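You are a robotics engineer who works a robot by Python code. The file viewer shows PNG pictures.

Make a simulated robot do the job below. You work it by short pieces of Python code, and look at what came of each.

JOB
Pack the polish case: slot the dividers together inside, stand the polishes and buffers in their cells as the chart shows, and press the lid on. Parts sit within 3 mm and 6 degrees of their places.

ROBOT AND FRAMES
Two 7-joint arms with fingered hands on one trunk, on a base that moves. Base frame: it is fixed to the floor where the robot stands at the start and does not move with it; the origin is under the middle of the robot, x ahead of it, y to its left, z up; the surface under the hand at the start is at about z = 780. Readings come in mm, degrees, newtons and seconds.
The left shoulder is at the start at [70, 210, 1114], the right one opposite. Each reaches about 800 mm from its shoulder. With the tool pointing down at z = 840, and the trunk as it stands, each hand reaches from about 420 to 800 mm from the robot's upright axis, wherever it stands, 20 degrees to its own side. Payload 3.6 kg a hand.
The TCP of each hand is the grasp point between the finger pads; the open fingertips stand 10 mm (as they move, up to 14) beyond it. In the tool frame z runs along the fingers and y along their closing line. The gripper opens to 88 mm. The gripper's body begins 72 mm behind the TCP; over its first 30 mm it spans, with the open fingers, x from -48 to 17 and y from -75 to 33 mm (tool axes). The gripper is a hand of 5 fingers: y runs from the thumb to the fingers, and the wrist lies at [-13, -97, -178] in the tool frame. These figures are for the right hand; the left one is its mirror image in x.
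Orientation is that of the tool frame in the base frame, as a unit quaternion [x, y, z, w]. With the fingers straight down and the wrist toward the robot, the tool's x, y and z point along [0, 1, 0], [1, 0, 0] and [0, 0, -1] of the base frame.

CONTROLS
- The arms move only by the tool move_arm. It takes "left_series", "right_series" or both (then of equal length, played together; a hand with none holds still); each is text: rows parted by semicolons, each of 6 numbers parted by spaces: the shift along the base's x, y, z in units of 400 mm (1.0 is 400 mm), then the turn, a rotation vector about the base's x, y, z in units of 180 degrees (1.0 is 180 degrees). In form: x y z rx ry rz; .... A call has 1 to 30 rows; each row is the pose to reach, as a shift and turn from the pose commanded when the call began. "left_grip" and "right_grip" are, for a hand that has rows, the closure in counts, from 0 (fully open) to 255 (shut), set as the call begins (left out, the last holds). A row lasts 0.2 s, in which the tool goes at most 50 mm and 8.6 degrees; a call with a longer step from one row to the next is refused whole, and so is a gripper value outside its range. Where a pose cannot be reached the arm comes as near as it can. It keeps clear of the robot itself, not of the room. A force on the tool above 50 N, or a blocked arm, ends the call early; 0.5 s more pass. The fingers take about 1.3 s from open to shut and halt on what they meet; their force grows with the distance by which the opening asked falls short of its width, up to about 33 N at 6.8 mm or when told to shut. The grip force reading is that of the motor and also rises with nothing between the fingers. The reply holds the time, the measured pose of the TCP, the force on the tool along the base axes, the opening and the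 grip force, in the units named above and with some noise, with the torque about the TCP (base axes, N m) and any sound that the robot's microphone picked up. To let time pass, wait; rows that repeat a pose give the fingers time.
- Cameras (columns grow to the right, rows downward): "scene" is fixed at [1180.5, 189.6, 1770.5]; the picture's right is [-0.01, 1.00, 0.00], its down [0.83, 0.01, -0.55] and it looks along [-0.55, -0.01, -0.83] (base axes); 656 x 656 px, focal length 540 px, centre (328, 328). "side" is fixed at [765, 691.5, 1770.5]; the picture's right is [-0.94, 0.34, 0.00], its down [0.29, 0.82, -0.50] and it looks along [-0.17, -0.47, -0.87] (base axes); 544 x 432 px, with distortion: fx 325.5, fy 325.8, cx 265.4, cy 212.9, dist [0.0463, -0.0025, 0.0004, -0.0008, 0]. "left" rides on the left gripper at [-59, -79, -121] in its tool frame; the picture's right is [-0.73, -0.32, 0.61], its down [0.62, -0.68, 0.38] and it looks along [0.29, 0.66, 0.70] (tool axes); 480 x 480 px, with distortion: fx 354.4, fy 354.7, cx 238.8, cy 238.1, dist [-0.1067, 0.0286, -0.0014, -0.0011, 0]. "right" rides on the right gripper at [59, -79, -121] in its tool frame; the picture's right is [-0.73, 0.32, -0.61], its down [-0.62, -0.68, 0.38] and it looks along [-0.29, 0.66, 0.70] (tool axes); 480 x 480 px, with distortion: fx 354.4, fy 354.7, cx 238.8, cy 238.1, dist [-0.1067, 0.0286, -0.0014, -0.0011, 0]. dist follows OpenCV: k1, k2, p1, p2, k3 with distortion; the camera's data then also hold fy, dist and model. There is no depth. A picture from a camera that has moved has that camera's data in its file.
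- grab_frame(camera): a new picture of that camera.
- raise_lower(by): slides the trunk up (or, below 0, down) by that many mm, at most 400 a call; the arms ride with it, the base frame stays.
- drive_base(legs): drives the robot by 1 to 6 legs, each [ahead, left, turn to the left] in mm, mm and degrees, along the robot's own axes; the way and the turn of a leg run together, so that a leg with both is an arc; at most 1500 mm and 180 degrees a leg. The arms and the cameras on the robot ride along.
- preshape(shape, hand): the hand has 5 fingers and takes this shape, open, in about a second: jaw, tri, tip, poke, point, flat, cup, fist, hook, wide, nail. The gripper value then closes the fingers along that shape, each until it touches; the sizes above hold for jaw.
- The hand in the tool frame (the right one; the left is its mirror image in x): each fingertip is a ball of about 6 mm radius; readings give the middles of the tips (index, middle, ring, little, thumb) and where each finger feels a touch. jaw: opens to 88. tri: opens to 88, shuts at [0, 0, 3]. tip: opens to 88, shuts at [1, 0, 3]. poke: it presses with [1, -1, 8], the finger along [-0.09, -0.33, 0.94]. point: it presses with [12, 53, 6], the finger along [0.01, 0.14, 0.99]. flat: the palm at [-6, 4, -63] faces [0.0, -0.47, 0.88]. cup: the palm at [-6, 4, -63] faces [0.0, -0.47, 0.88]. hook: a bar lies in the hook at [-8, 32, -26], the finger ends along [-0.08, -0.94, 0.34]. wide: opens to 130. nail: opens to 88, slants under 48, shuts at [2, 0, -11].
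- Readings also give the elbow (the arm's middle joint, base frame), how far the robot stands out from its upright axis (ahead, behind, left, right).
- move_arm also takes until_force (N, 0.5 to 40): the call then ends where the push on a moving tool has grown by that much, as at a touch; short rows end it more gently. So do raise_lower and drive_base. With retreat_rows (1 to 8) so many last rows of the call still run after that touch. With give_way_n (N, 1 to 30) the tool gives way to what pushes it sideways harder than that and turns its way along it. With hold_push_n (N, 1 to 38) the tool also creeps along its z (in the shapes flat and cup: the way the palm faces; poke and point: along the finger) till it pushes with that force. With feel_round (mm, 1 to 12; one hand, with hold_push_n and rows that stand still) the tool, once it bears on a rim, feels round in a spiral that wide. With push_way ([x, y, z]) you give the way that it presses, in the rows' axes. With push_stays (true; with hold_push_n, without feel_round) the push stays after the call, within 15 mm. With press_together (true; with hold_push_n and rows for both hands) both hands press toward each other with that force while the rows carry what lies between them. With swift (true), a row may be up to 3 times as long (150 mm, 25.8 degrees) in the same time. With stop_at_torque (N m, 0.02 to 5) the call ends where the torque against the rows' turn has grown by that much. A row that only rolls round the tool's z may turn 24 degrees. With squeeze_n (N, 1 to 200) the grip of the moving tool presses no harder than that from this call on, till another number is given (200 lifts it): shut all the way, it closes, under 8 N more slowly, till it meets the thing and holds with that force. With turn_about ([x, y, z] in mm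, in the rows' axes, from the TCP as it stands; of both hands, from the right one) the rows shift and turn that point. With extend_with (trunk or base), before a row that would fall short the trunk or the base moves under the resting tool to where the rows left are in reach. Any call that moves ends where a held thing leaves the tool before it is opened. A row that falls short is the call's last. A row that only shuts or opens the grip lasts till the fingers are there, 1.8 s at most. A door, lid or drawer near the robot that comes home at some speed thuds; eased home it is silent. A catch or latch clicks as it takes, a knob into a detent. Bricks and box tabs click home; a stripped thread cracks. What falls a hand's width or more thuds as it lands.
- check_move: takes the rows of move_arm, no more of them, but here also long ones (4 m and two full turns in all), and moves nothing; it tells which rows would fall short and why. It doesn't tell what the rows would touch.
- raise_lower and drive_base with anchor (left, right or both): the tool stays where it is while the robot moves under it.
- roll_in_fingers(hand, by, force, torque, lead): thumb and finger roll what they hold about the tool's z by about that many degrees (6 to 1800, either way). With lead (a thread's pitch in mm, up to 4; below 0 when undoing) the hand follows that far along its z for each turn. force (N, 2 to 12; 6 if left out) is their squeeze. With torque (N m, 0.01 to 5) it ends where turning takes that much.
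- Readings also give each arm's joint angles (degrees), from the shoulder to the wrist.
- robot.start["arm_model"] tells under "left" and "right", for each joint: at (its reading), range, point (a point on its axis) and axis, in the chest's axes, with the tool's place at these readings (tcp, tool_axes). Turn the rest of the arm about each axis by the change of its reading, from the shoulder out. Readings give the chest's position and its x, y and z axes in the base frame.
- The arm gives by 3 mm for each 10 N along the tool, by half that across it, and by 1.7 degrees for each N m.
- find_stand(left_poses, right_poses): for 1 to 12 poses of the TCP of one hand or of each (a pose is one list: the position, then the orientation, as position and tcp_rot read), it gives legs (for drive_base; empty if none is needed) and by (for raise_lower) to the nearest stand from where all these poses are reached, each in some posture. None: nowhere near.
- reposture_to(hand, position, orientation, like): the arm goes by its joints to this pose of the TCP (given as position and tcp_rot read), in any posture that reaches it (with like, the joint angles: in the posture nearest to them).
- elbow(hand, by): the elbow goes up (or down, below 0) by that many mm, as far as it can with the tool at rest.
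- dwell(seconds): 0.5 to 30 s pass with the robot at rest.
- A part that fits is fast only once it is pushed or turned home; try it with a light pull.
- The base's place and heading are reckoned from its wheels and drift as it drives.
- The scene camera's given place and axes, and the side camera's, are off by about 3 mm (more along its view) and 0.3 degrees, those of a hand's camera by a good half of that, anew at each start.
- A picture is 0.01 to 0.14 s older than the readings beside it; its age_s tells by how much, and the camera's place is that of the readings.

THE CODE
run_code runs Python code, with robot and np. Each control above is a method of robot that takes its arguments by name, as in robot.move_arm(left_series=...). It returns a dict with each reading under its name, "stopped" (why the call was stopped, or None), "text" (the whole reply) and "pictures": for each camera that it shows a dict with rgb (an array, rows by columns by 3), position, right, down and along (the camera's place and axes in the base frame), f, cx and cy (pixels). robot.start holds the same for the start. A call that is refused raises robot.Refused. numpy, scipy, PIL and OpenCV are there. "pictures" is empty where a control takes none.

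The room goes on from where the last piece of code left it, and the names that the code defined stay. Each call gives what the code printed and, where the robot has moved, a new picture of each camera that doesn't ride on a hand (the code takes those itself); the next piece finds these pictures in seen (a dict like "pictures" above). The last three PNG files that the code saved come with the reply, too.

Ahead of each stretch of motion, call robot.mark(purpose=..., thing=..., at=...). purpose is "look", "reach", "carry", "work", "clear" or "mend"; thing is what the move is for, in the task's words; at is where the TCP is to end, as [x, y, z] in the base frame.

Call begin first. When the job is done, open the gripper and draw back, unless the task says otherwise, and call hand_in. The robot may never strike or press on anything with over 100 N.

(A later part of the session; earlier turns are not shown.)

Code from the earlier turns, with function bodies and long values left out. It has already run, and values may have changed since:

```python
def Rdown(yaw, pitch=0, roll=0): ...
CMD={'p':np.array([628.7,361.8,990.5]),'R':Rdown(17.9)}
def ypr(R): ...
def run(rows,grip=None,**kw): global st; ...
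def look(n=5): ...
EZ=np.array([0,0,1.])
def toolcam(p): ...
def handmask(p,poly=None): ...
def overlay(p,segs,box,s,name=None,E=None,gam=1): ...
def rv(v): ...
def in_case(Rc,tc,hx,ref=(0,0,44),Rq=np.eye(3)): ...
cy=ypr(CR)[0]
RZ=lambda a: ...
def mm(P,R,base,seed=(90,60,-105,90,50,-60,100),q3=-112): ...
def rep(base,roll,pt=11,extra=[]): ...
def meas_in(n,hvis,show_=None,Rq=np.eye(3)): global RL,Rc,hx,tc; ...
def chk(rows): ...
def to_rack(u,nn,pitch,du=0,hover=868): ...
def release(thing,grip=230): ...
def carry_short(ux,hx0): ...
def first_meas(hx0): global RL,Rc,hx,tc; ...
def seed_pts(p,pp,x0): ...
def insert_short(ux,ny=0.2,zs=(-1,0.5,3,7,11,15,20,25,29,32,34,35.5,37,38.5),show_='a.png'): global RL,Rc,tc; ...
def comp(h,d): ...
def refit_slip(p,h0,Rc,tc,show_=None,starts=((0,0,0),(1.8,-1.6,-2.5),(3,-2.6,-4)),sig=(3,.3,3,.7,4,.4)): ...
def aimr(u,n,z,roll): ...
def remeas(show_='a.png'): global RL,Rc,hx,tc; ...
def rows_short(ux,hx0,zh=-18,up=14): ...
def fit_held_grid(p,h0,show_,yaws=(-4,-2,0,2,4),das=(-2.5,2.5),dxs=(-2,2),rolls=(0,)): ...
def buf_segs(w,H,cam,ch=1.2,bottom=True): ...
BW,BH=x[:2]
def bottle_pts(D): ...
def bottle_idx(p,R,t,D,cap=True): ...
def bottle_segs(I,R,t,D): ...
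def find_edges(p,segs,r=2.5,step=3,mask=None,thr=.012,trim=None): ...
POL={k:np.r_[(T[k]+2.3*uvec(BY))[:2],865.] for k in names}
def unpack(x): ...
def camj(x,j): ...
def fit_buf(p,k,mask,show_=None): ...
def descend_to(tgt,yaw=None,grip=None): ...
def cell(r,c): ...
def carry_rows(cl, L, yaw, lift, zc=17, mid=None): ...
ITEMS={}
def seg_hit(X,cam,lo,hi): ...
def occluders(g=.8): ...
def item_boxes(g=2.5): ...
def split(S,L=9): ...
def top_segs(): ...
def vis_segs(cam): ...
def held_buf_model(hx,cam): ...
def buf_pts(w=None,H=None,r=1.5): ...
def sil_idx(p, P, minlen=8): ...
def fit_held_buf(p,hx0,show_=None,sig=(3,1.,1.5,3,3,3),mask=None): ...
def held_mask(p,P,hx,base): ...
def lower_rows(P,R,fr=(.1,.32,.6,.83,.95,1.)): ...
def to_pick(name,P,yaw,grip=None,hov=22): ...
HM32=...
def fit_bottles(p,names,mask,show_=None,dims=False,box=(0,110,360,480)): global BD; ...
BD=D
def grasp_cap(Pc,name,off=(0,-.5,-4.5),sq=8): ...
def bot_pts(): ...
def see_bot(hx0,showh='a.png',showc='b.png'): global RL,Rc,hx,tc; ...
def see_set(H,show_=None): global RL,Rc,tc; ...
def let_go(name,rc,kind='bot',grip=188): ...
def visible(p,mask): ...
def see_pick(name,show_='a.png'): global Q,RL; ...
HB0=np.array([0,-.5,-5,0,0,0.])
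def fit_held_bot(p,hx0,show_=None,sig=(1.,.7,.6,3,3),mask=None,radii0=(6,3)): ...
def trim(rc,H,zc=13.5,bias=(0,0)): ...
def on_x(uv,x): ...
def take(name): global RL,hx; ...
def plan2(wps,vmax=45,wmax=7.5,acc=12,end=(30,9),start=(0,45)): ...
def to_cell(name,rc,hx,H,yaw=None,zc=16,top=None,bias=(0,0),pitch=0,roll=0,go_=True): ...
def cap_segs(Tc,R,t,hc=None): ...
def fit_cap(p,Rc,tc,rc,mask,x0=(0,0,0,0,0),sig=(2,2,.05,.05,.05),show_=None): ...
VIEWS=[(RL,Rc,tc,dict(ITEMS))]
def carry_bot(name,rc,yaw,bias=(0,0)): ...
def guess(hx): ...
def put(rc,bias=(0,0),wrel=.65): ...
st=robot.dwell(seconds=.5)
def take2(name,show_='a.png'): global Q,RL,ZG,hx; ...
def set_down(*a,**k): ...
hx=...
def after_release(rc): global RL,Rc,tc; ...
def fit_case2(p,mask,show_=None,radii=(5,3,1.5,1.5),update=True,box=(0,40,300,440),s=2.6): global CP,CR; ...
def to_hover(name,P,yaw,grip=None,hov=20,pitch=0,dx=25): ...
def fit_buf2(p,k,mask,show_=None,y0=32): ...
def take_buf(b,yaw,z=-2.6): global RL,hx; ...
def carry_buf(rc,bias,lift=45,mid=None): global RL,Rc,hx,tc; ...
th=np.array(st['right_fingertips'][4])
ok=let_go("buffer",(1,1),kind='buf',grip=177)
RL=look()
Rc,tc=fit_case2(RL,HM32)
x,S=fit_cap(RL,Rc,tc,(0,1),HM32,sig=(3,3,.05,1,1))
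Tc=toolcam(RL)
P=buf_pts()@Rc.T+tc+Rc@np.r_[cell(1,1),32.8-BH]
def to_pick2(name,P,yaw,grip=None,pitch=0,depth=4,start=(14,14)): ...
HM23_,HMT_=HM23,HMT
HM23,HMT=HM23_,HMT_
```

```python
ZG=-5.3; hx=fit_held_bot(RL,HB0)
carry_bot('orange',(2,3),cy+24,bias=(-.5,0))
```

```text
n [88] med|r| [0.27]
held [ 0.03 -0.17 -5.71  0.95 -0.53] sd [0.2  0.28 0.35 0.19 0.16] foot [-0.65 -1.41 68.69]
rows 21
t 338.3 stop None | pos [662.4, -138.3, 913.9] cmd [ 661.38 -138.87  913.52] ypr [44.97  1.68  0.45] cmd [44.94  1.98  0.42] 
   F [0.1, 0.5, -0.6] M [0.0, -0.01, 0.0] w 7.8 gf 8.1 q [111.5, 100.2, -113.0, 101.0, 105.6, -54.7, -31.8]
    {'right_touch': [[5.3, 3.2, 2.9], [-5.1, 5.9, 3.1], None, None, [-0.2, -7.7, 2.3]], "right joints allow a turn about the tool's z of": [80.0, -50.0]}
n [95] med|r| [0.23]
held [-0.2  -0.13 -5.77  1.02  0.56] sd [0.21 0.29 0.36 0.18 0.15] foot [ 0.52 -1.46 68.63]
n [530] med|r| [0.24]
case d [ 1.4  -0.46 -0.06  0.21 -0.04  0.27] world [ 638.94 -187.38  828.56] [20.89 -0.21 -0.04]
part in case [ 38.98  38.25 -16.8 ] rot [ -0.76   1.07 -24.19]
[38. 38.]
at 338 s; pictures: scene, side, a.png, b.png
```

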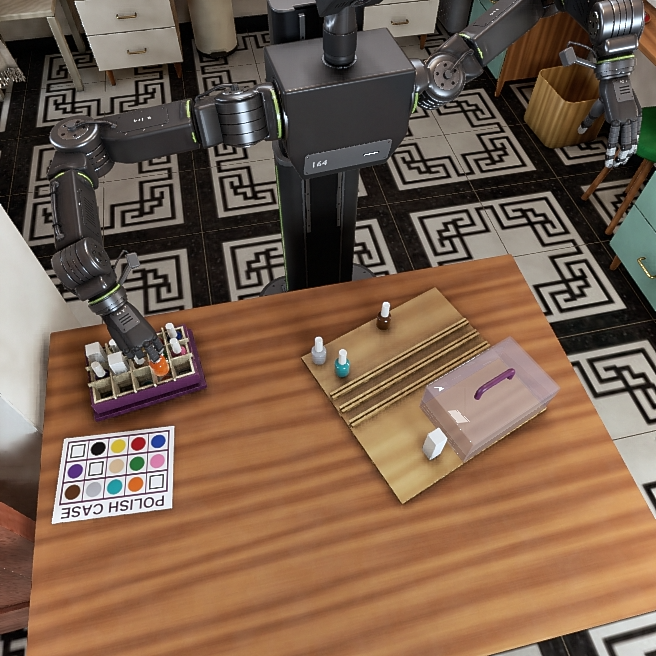

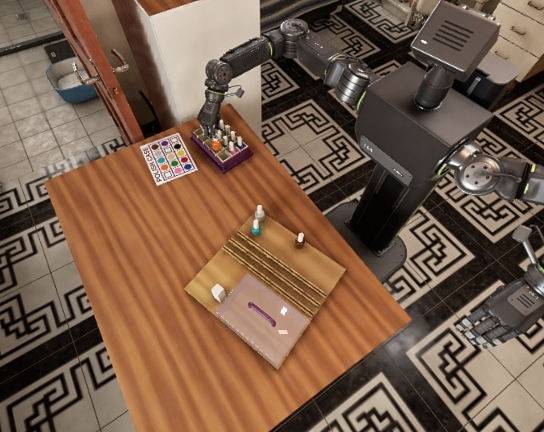

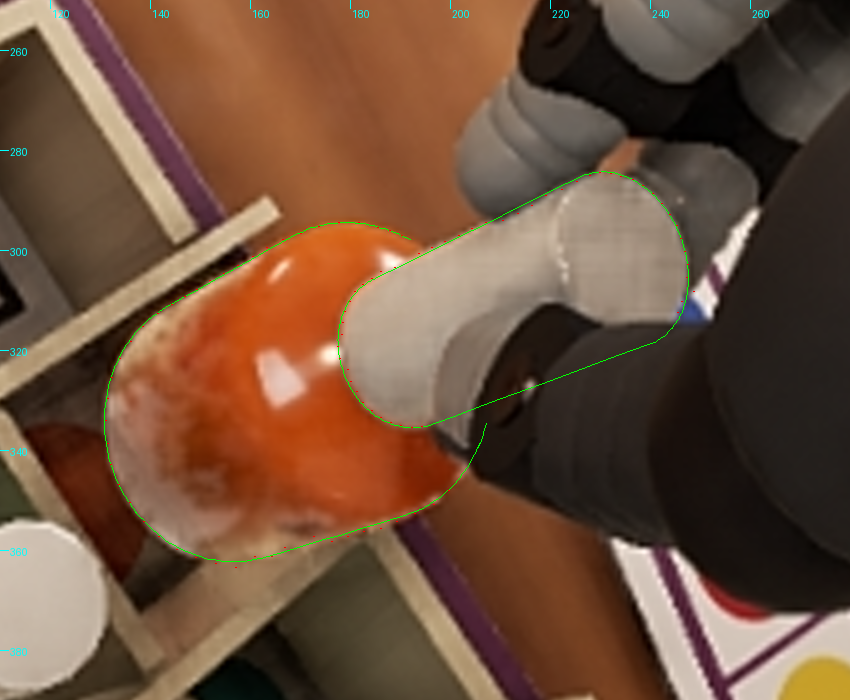

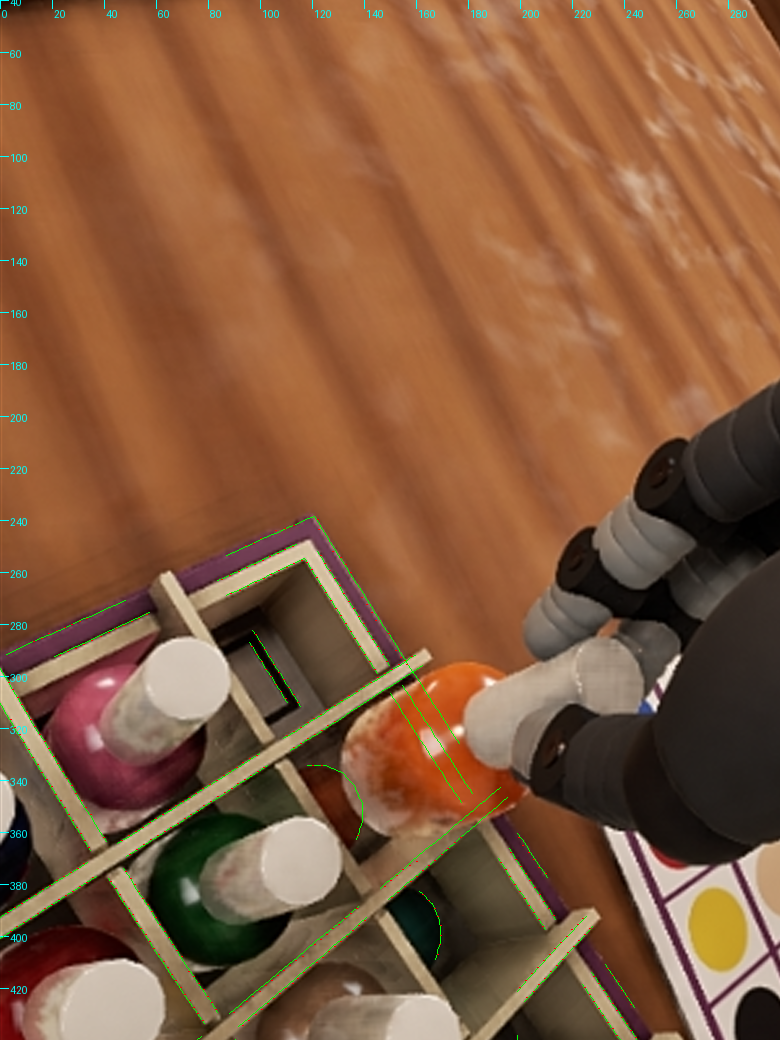

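```python
def finish(name,rc,bias,nxt,yaw):
    ok,x=put(rc,bias=bias)
    pp=Rc.T@(rv(hx[3:6])@[0,0,BD['H']]+hx[:3]-tc); e0=np.linalg.norm(.5*(pp[:2]-cell(*rc))+.5*x[:2]); print('e0',e0)
    if ok and e0<2.2 and let_go(name+" polish",rc):
        e=after_release(rc); print('e',e)
        if e<2.6 and nxt and to_pick2(nxt+" polish",POL[nxt],yaw): print(take2(nxt))
finish('orange',(2,3),(-.6,0),'brown',48)
```

```text
rel-abs [0.36 0.47 0.73]
expected now at entry [-0.76 -0.65]
t 341.8 stop stopped in row 15 (right hand): the force on the tool changed by as much as was asked; the commanded pose now lies on the row's line, as far along as the tool got | pos [662.4, -138.3, 866.4] cmd [ 662.4 -138.3  866.4] ypr [44.98  1.05 -0.43] cmd [44.98  1.05 -0.43] 
   F [0.3, -0.2, 1.2] M [0.04, 0.04, 0.02] w 8.1 gf 8.1 q [106.9, 98.6, -118.0, 99.8, 106.4, -45.8, -35.1]
    {'right_touch': [[5.3, 3.5, 3.4], [-5.5, 6.2, 3.8], None, None, [-0.2, -8.3, 1.6]], "right joints allow a turn about the tool's z of": [90.0, -60.0], 'stopped in row 15 (right hand)': "the force on the tool changed by as much as was asked; the commanded pose now lies on the row's line, as far along as the tool got"}
went down 47.116258037370585 of 51.52523274488044
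n [461] med|r| [0.13]
case d [ 0.85  1.44  0.98  0.08 -0.05  0.04] world [ 639.98 -186.07  827.58] [20.85 -0.08 -0.05]
part in case [37.68 37.75 30.62] rot [  0.02   0.32 -24.21]
(2, 3) foot off [-0.   -0.02 -0.01] tilt [2.51 1.11] n 50 med 0.25
(2, 3) foot off [ 0.19 -0.29 -3.21] tilt [0.17 0.87] n 49 med 0.18
True
e0 0.27443363107665975
t 343.5 stop None | pos [662.0, -139.0, 865.4] cmd [ 661.23 -139.25  865.9 ] ypr [45.08  1.   -0.33] cmd [44.97  1.01 -0.46] 
   F [0.0, -0.6, 0.2] M [-0.02, 0.0, 0.0] w 23.4 gf 0.1 q [106.9, 98.4, -118.1, 99.6, 106.5, -45.6, -35.2]
    {'right_mean force': [-0.15, 0.17, 0.72], "right joints allow a turn about the tool's z of": [90.0, -60.0]}
n [442] med|r| [0.14]
case d [ 0.74  1.46 -0.61  0.07 -0.08 -0.08] world [ 641.08 -184.86  828.2 ] [20.93 -0.07 -0.08]
(2, 3) foot off [-0.74  1.73 -0.01] tilt [0.01 0.02] n 52 med 0.44
(2, 3) foot off [-0.54  0.14 -2.02] tilt [-0.    0.01] n 51 med 0.23
e 1.1347196918005464
rows 19
t 348.9 stop None | pos [514.0, 308.7, 861.2] cmd [511.57 308.43 861.5 ] ypr [48.16 -0.04  0.11] cmd [48. -0.  0.] 
   F [-0.1, -0.3, 0.6] M [0.02, -0.02, 0.01] w 23.4 gf 0.1 q [92.4, 32.1, -109.7, 127.1, 42.1, -62.8, 80.2]
    {"right joints allow a turn about the tool's z of": [130.0, -40.0]}
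n [192] med|r| [0.36]
common [-1.25  0.37  0.55] sd [0.53 0.48 0.22] own [ 0.23 -0.57 -0.38  0.62] dims 
['brown', 'teal'] cap in tool [ 1.88 -1.85 -4.35]
t 350.6 stop None | pos [510.7, 310.3, 859.4] cmd [509.82 308.44 861.51] ypr [48.16 -0.04  0.11] cmd [48. -0.  0.] 
   F [0.4, -0.5, 0.0] M [0.0, 0.01, -0.03] w 6.2 gf 5.7 q [92.2, 31.9, -109.6, 127.4, 41.8, -63.1, 80.6]
    {'right_mean force': [0.01, 0.09, 0.65], 'right_touch': [[5.8, 6.2, 4.2], [-4.2, 4.8, 2.4], None, None, [0.9, -8.4, 2.3]], "right joints allow a turn about the tool's z of": [130.0, -40.0]}
n [86] med|r| [0.23]
held [ 1.32  1.02 -4.55  0.63 -0.93] sd [0.19 0.29 0.36 0.19 0.14] foot [ 0.11  0.21 69.85]
[[7.7, 9.9, 4.2], [-8.1, 6.7, 2.6], [-20.6, -6.3, -51.5], [-30.1, -7.5, -54.6], [0.4, -11.3, 3.0]]
True
at 351 s; pictures: scene, side, b.png, a.png
```

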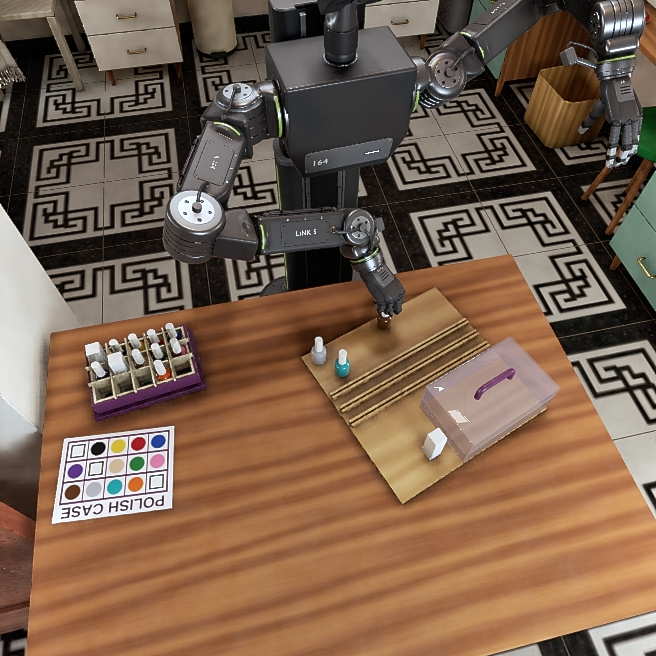

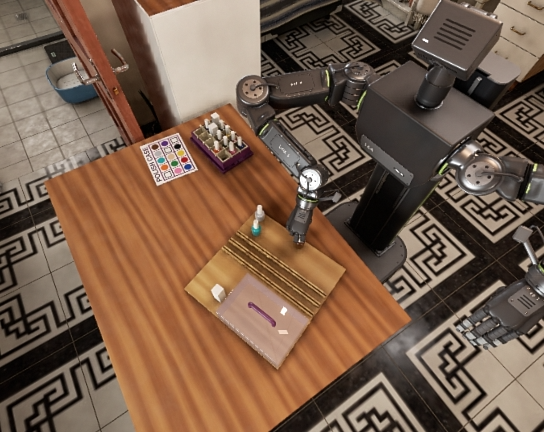

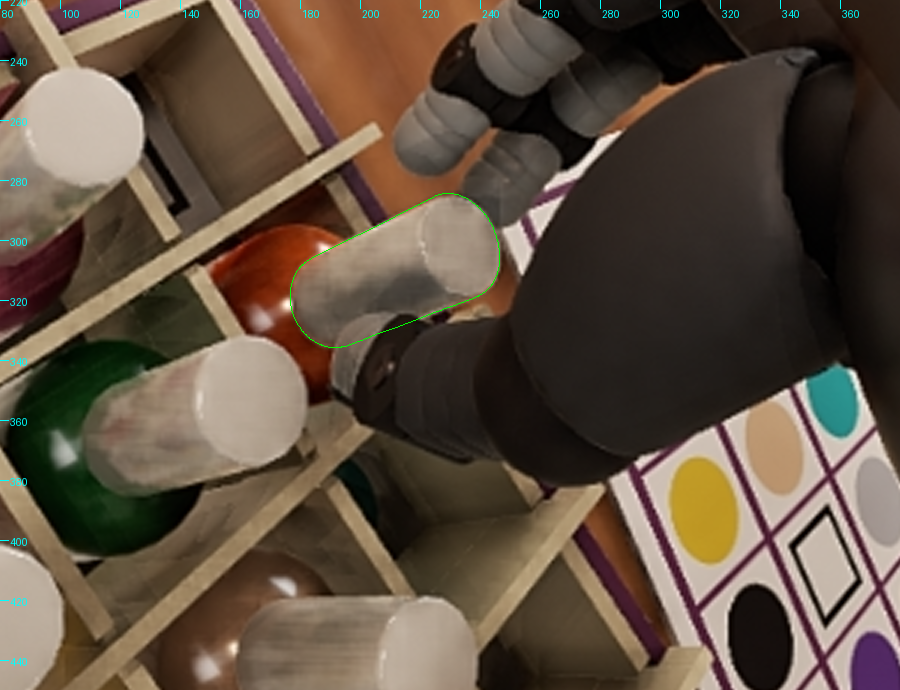

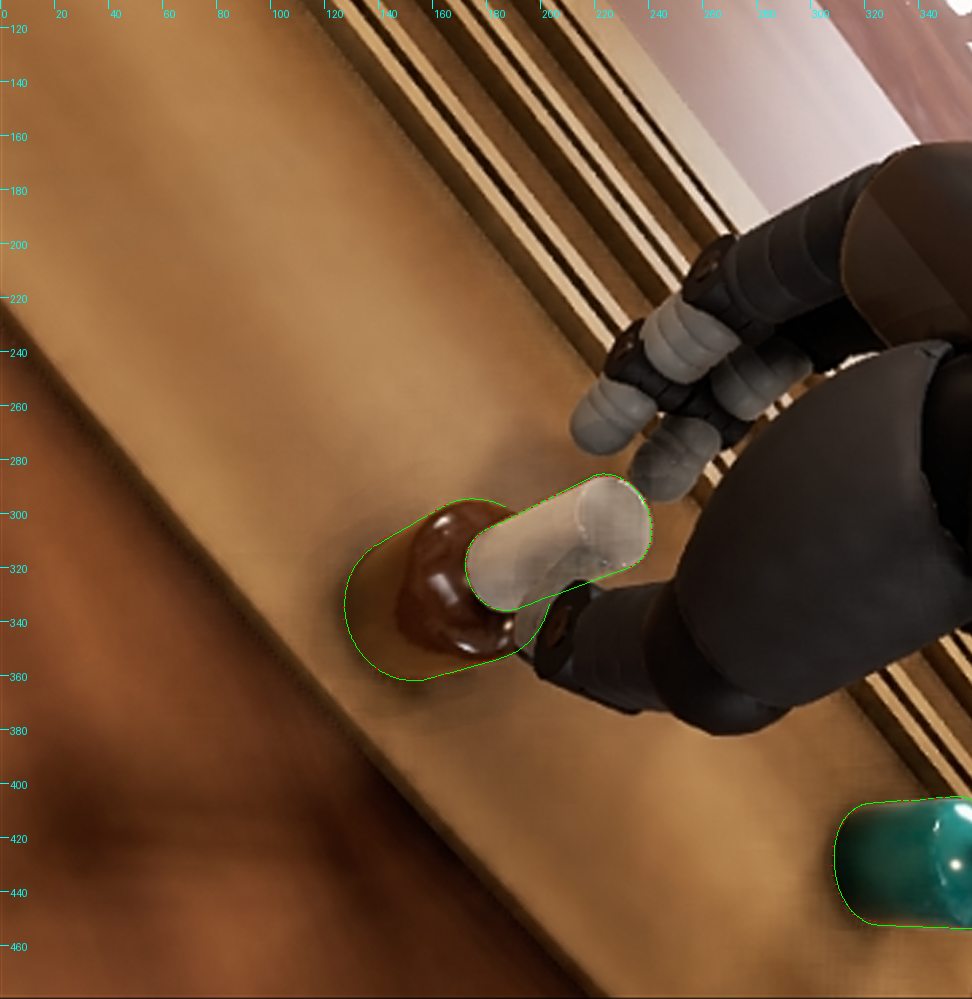

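```python
def guess(hx): 
    g=hx.copy(); g[3]=.6*(hx[3]+.5)+.4*1.8; g[4]=.7*hx[4]+.3; return g
carry_bot('brown',(2,0),cy+22,bias=(-.5,0))
```

```text
rows 22
t 356.3 stop None | pos [703.1, -247.3, 913.7] cmd [ 702.   -247.2   914.63] ypr [43.07  1.2   0.4 ] cmd [42.94  1.4   0.35] 
   F [0.0, 0.4, -0.1] M [0.0, -0.02, 0.03] w 5.0 gf 8.0 q [95.7, 92.5, -101.4, 71.2, 122.9, -60.3, -56.2]
    {'right_touch': [[5.4, 7.7, 4.0], [-3.8, 5.2, 3.5], None, None, [0.9, -7.5, 3.1]], "right joints allow a turn about the tool's z of": [100.0, -30.0]}
n [98] med|r| [0.3]
held [ 2.03  1.59 -4.94  3.92 -0.57] sd [0.2  0.3  0.38 0.2  0.14] foot [ 1.29 -3.49 69.3 ]
n [344] med|r| [0.26]
case d [-1.82 -2.47 -0.08  0.07  0.01 -0.31] world [ 639.42 -187.44  828.27] [21.24 -0.07  0.01]
part in case [-77.45  34.93 -15.64] rot [  2.63  -0.56 -21.89]
[-76.  38.]
at 356 s; pictures: scene, side, a.png, b.png
```

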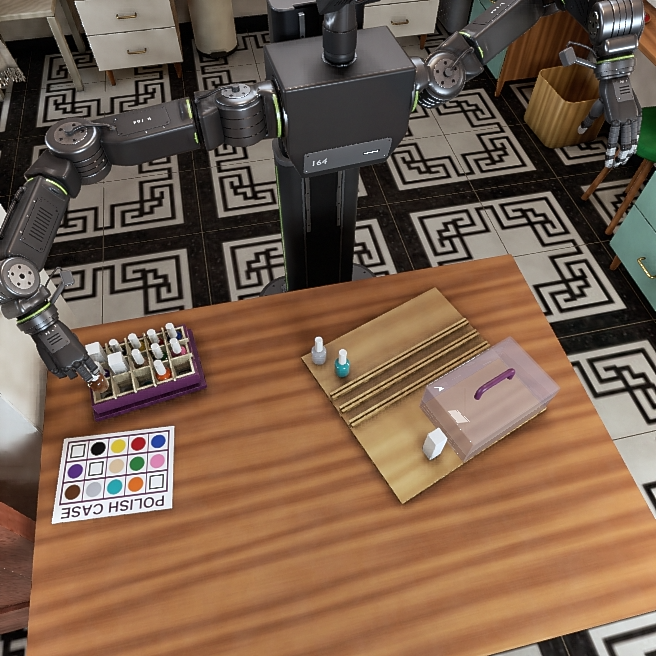

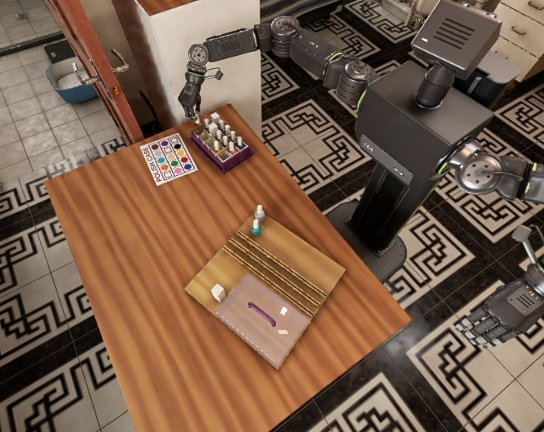

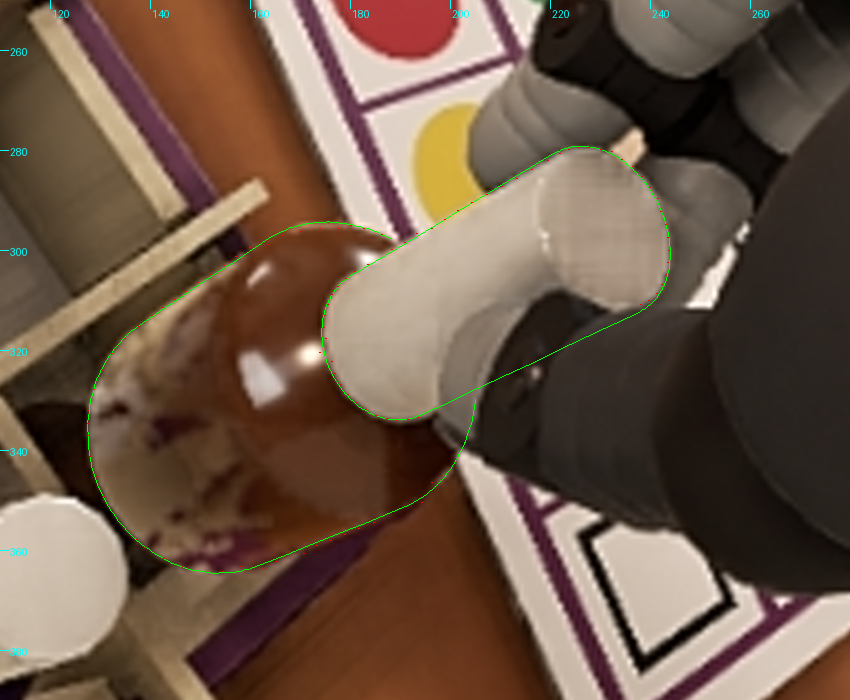

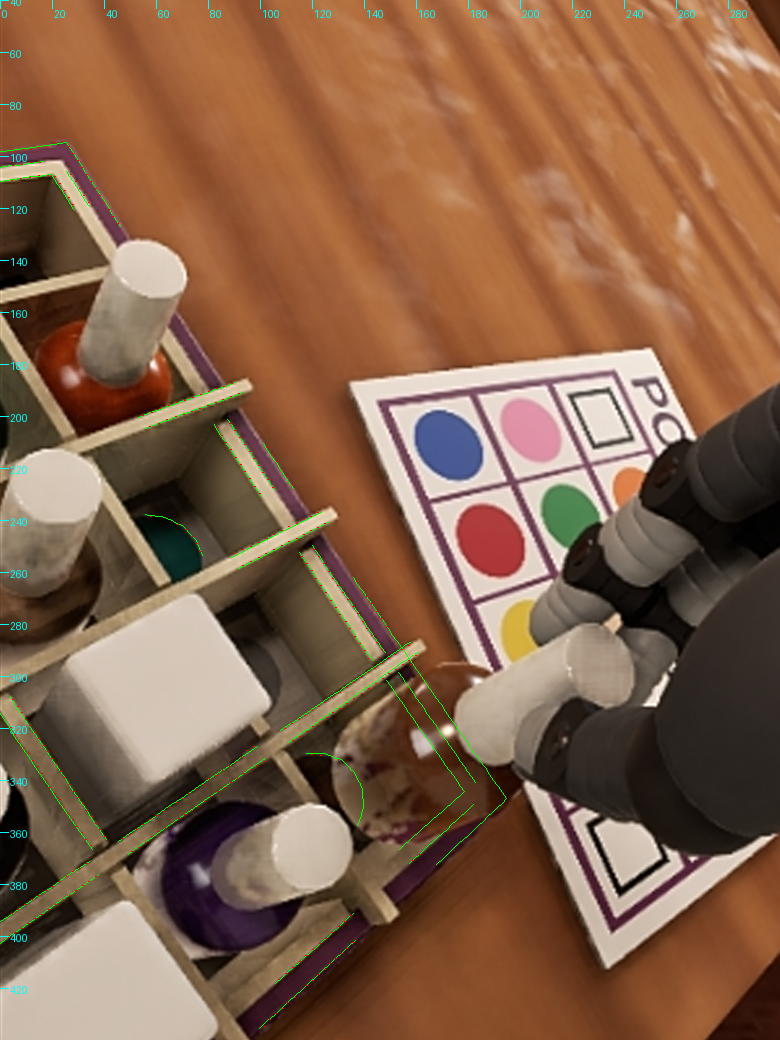

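```python
print(st['right_elbow'] if 'right_elbow' in st else [k for k in st if 'elbow' in k])
_lr=lower_rows
def lower_rows(P,R,fr):
    if len(fr)>10: fr=(.01,.04,.11,.205,.3,.395,.49,.585,.68,.775,.85,.905,.94,.965,.985,1.)
    return _lr(P,R,fr)
finish('brown',(2,0),(-.2,-.1),'teal',38)
```

```text
[348.6, -283.1, 1117.8]
rel-abs [ 0.74  0.47 -0.85]
expected now at entry [-0.43 -0.63]
t 360.3 stop stopped in row 16 (right hand): the force on the tool changed by as much as was asked; the commanded pose now lies on the row's line, as far along as the tool got | pos [704.0, -248.3, 865.7] cmd [ 704.  -248.3  865.7] ypr [42.92  4.02  0.25] cmd [42.92  4.02  0.25] 
   F [-1.0, 0.3, 0.7] M [-0.01, 0.01, 0.01] w 6.3 gf 7.8 q [90.1, 91.6, -106.8, 69.6, 134.8, -51.3, -66.5]
    {'right_touch': [[5.9, 6.4, 3.1], [-3.6, 4.4, 3.9], None, None, [0.3, -6.7, 3.3]], "right joints allow a turn about the tool's z of": [110.0, -30.0], 'stopped in row 16 (right hand)': "the force on the tool changed by as much as was asked; the commanded pose now lies on the row's line, as far along as the tool got"}
went down 48.93481990794362 of 50.36081530294064
n [359] med|r| [0.23]
case d [-0.66  0.22 -0.04  0.1   0.09  0.13] world [ 639.86 -187.98  828.31] [21.1  -0.1   0.09]
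part in case [-75.92  38.08  32.11] rot [ -0.25  -0.37 -21.99]
(2, 0) foot off [ 1.89  1.04 -0.  ] tilt [0.61 1.85] n 55 med 0.27
(2, 0) foot off [ 1.89  0.92 -0.55] tilt [0.23 1.79] n 54 med 0.28
True
e0 1.1050023066787524
t 362.0 stop None | pos [704.1, -248.3, 865.4] cmd [ 701.59 -247.64  865.2 ] ypr [42.92  4.02  0.25] cmd [42.94  4.06  0.4 ] 
   F [-0.3, -0.6, -0.2] M [-0.02, -0.02, 0.05] w 23.3 gf 0.0 q [90.1, 91.6, -106.9, 69.6, 134.9, -51.2, -66.6]
    {'right_mean force': [-0.1, 0.11, 0.37], "right joints allow a turn about the tool's z of": [110.0, -30.0]}
n [347] med|r| [0.24]
case d [-0.02  0.04 -0.05  0.09  0.07  0.  ] world [ 639.91 -187.98  828.36] [21.1  -0.09  0.07]
(2, 0) foot off [ 0.94  2.28 -0.01] tilt [0.01 0.02] n 56 med 0.4
(2, 0) foot off [ 1.12  0.96 -1.5 ] tilt [0. 0.] n 59 med 0.25
e 1.9225444822366649
rows 19
t 367.1 stop None | pos [629.6, 216.3, 861.2] cmd [629.33 216.77 861.5 ] ypr [38.2  -0.26  0.  ] cmd [38. -0. -0.] 
   F [-1.0, -0.4, 0.1] M [-0.01, 0.04, -0.03] w 23.0 gf 0.1 q [84.2, 51.2, -99.5, 117.8, 48.3, -56.8, 59.7]
    {"right joints allow a turn about the tool's z of": [120.0, -130.0]}
n [192] med|r| [0.27]
common [ 0.68  1.36 -0.49] sd [0.49 0.48 0.18] own [ 0.26  0.12 -0.18  0.05] dims 
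['silver', 'teal'] cap in tool [ 1.67  0.01 -3.27]
t 368.8 stop None | pos [629.3, 218.0, 861.4] cmd [628.71 217.78 861.5 ] ypr [38.3  -0.26  0.  ] cmd [38. -0. -0.] 
   F [0.6, 0.5, 0.8] M [0.02, 0.03, 0.02] w 6.5 gf 6.2 q [84.2, 51.0, -99.4, 117.9, 48.2, -57.1, 60.0]
    {'right_mean force': [0.29, -0.21, 0.24], 'right_touch': [[5.2, 5.6, 3.9], [-3.7, 6.1, 2.7], None, None, [0.2, -7.5, 2.8]], "right joints allow a turn about the tool's z of": [130.0, -130.0]}
n [80] med|r| [0.37]
held [ 0.41  0.6  -3.24  0.96  0.51] sd [0.22 0.33 0.4  0.23 0.17] foot [ 1.08 -0.64 71.16]
[[7.0, 8.9, 3.9], [-7.1, 8.8, 2.6], [-20.7, -6.5, -50.7], [-30.1, -6.4, -55.9], [-1.3, -11.6, 3.0]]
True
at 369 s; pictures: scene, side, b.png, a.png
```

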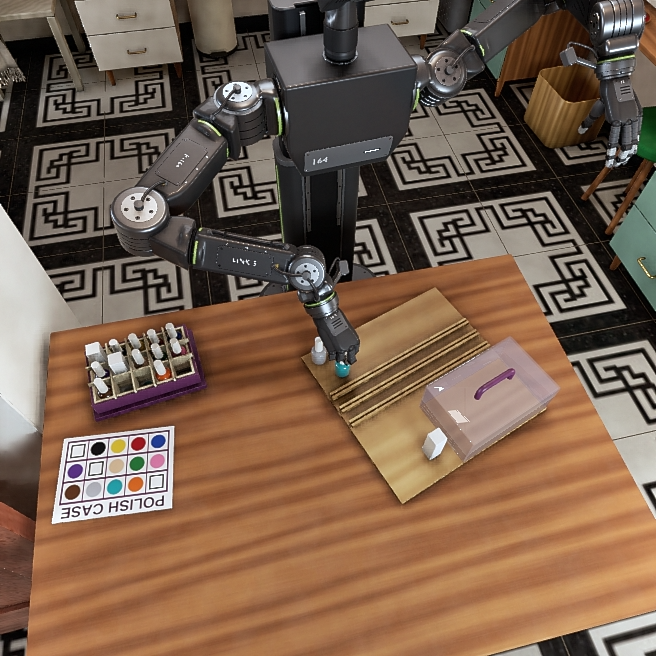

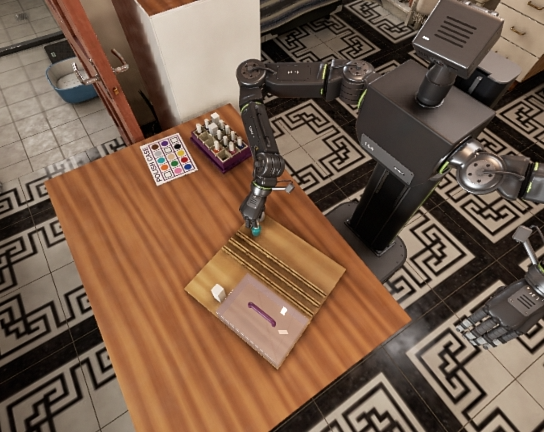

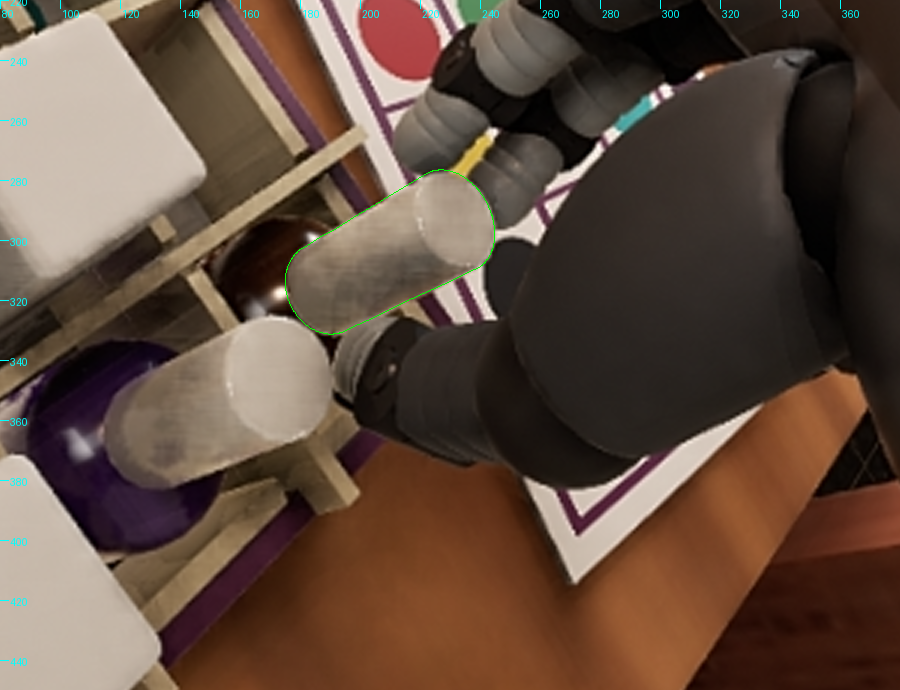

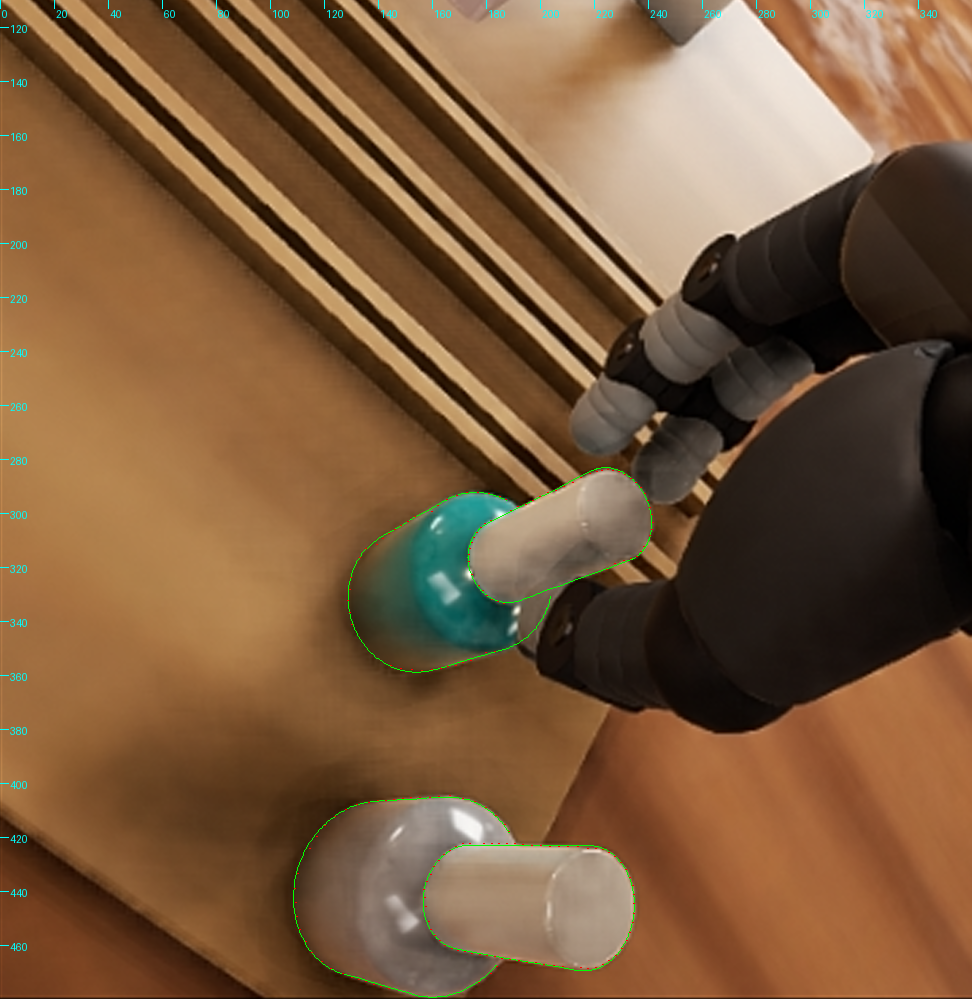

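```python
carry_bot('teal',(2,2),cy+22,bias=(-.5,0))
```

```text
rows 18
t 373.8 stop None | pos [676.5, -174.6, 913.4] cmd [ 674.61 -175.32  915.96] ypr [43.09  1.34 -0.79] cmd [42.94  1.6  -0.66] 
   F [-0.4, 0.2, -0.5] M [-0.01, 0.0, -0.01] w 5.6 gf 7.8 q [88.0, 98.3, -94.3, 93.7, 112.5, -51.2, -39.1]
    {'right_touch': [[5.1, 6.1, 4.4], [-4.2, 5.8, 4.0], None, None, [0.2, -7.0, 3.1]], "right joints allow a turn about the tool's z of": [80.0, -40.0]}
n [96] med|r| [0.22]
held [ 0.92  0.63 -3.56  2.02 -1.05] sd [0.19 0.28 0.36 0.18 0.14] foot [-0.45 -2.   70.79]
n [495] med|r| [0.18]
case d [ 0.45  0.6  -0.01  0.11 -0.04  0.26] world [ 640.31 -187.35  828.37] [20.84 -0.11 -0.04]
part in case [ -2.35  38.54 -15.6 ] rot [  0.3   -1.77 -22.29]
[ 0. 38.]
at 374 s; pictures: scene, side, a.png, b.png
```

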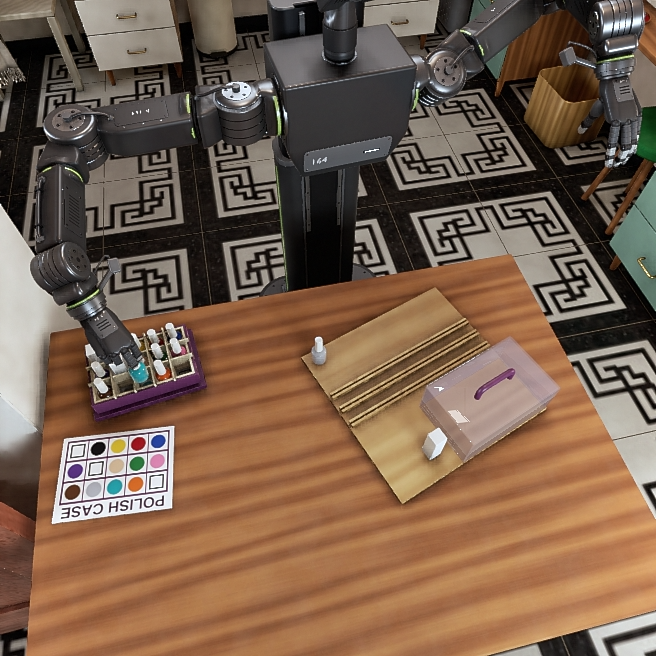

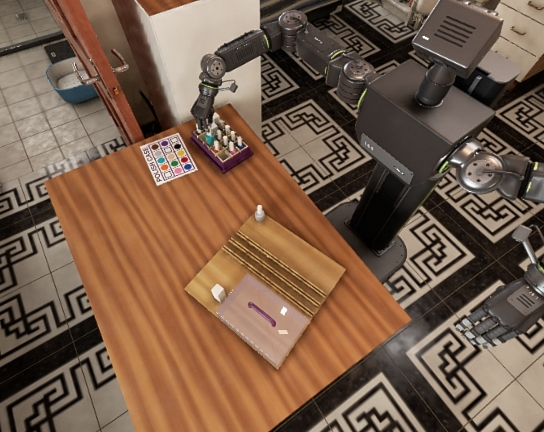

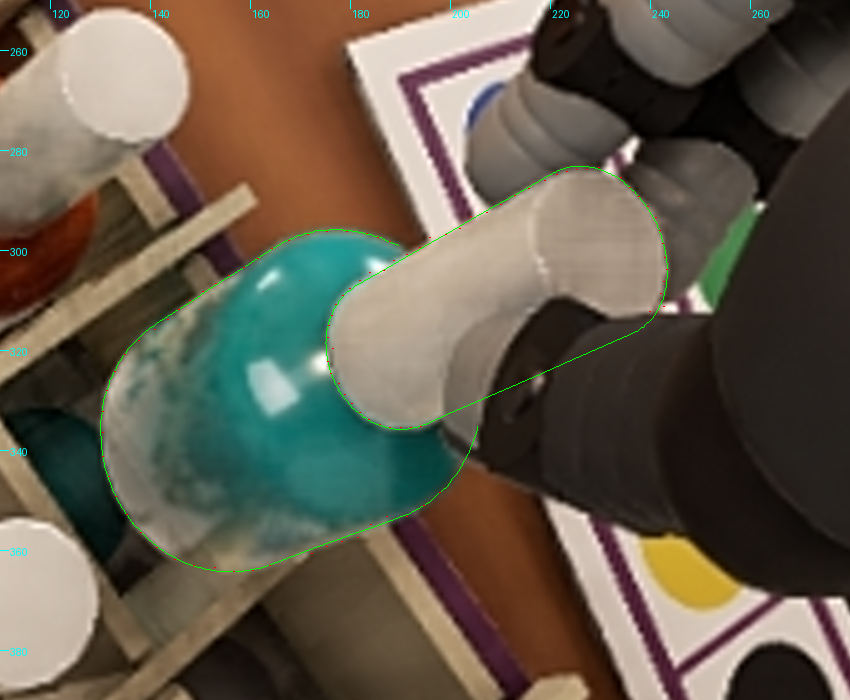

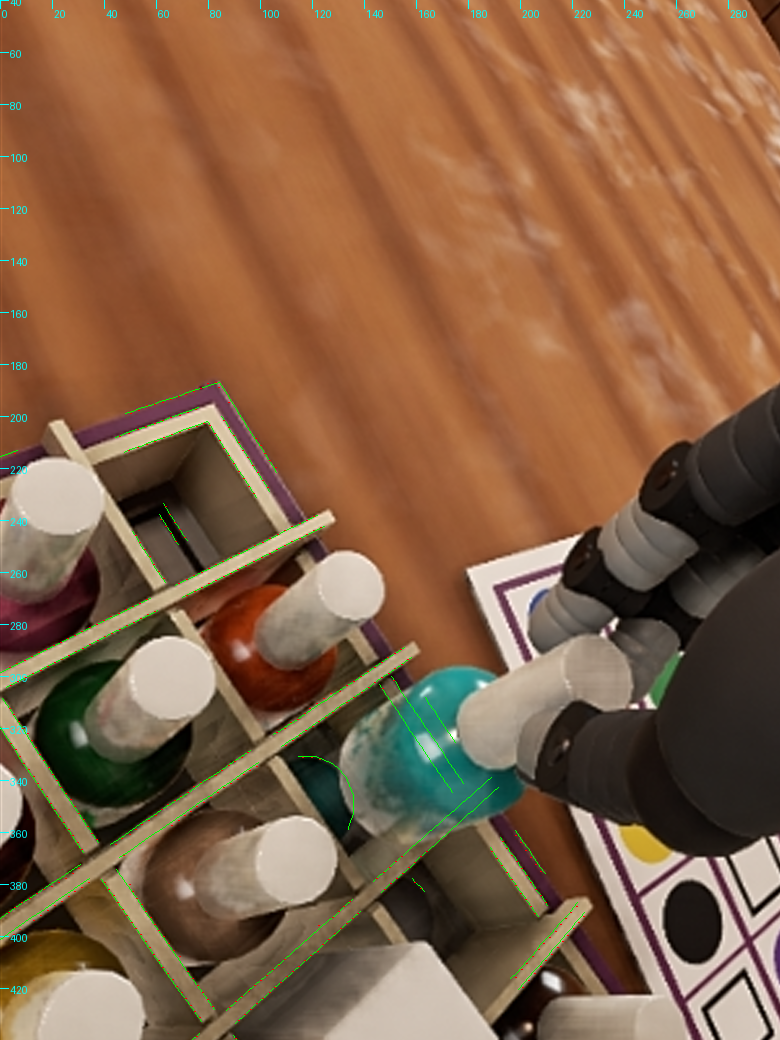

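```python
finish('teal',(2,2),(-.5,-.1),'silver',32)
```

```text
rel-abs [ 0.43 -0.34 -0.75]
expected now at entry [-0.68 -0.38]
t 377.9 stop stopped in row 16 (right hand): the force on the tool changed by as much as was asked; the commanded pose now lies on the row's line, as far along as the tool got | pos [674.6, -175.5, 868.0] cmd [ 674.6 -175.5  868. ] ypr [43.06  2.21  0.96] cmd [43.06  2.21  0.96] 
   F [0.3, -0.8, 1.1] M [0.0, -0.02, 0.01] w 5.6 gf 7.7 q [84.3, 96.6, -100.0, 90.7, 119.9, -43.7, -46.9]
    {'right_touch': [[5.1, 6.5, 3.8], [-4.8, 6.1, 3.8], None, None, [0.1, -7.0, 3.0]], "right joints allow a turn about the tool's z of": [90.0, -50.0], 'stopped in row 16 (right hand)': "the force on the tool changed by as much as was asked; the commanded pose now lies on the row's line, as far along as the tool got"}
went down 47.96219488924396 of 50.32673779915865
n [447] med|r| [0.27]
case d [ 1.5  -0.37  0.22  0.09  0.04 -0.17] world [ 639.44 -186.08  828.14] [21.01 -0.09  0.04]
part in case [-0.51 37.   31.26] rot [ -0.27  -0.09 -22.23]
(2, 2) foot off [-1.12 -0.   -0.  ] tilt [ 0.96 -0.03] n 51 med 0.27
(2, 2) foot off [-1.08 -0.2  -1.45] tilt [ 0.   -0.16] n 51 med 0.26
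True
e0 0.9943548605225133
t 379.4 stop None | pos [674.6, -175.4, 867.9] cmd [ 674.   -176.13  867.5 ] ypr [43.06  2.21  0.96] cmd [42.88  2.23  1.02] 
   F [-0.8, -0.5, -0.9] M [0.0, -0.02, 0.01] w 22.6 gf 0.1 q [84.3, 96.6, -100.0, 90.7, 120.0, -43.7, -47.0]
    {'right_mean force': [0.08, -0.06, 0.16], "right joints allow a turn about the tool's z of": [90.0, -50.0]}
n [454] med|r| [0.25]
case d [ 0.02 -0.02 -0.07  0.07  0.01  0.02] world [ 639.41 -186.07  828.22] [20.99 -0.07  0.01]
(2, 2) foot off [-1.1   0.89 -0.01] tilt [0.01 0.02] n 50 med 0.38
(2, 2) foot off [-0.94 -0.12 -1.35] tilt [0.   0.01] n 52 med 0.26
e 1.0879311814843962
rows 16
t 383.8 stop None | pos [602.5, 170.2, 861.0] cmd [600.47 168.73 861.5 ] ypr [32.36 -0.05 -0.16] cmd [32.  0. -0.] 
   F [0.2, -0.1, 0.0] M [0.01, 0.04, 0.04] w 22.6 gf 0.1 q [76.6, 60.3, -93.3, 128.1, 41.9, -63.4, 64.7]
    {"right joints allow a turn about the tool's z of": [120.0, -160.0]}
n [85] med|r| [0.27]
common [0.41 2.15 0.78] sd [0.68 0.66 0.29] own [0.05 0.26] dims 
['silver'] cap in tool [ 0.37 -1.5  -3.5 ]
t 385.6 stop None | pos [600.8, 169.2, 861.0] cmd [599.56 168.46 861.5 ] ypr [32.36 -0.05 -0.16] cmd [32.  0. -0.] 
   F [0.2, -0.9, 0.1] M [-0.02, -0.02, 0.02] w 7.3 gf 7.6 q [76.5, 60.4, -93.3, 128.4, 41.8, -63.5, 64.8]
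    {'right_mean force': [0.22, -0.09, 0.18], 'right_touch': [[4.7, 8.1, 4.2], [-4.4, 5.5, 3.7], None, None, [0.0, -6.1, 3.0]], "right joints allow a turn about the tool's z of": [120.0, -160.0]}
n [92] med|r| [0.25]
held [ 1.23  2.02 -4.47  1.64 -0.58] sd [0.2  0.3  0.37 0.19 0.15] foot [ 0.47 -0.11 69.91]
[[8.4, 10.3, 3.6], [-8.1, 8.7, 3.5], [-20.7, -6.3, -52.0], [-29.9, -5.2, -57.3], [0.2, -10.1, 2.1]]
True
at 386 s; pictures: scene, side, b.png, a.png
```

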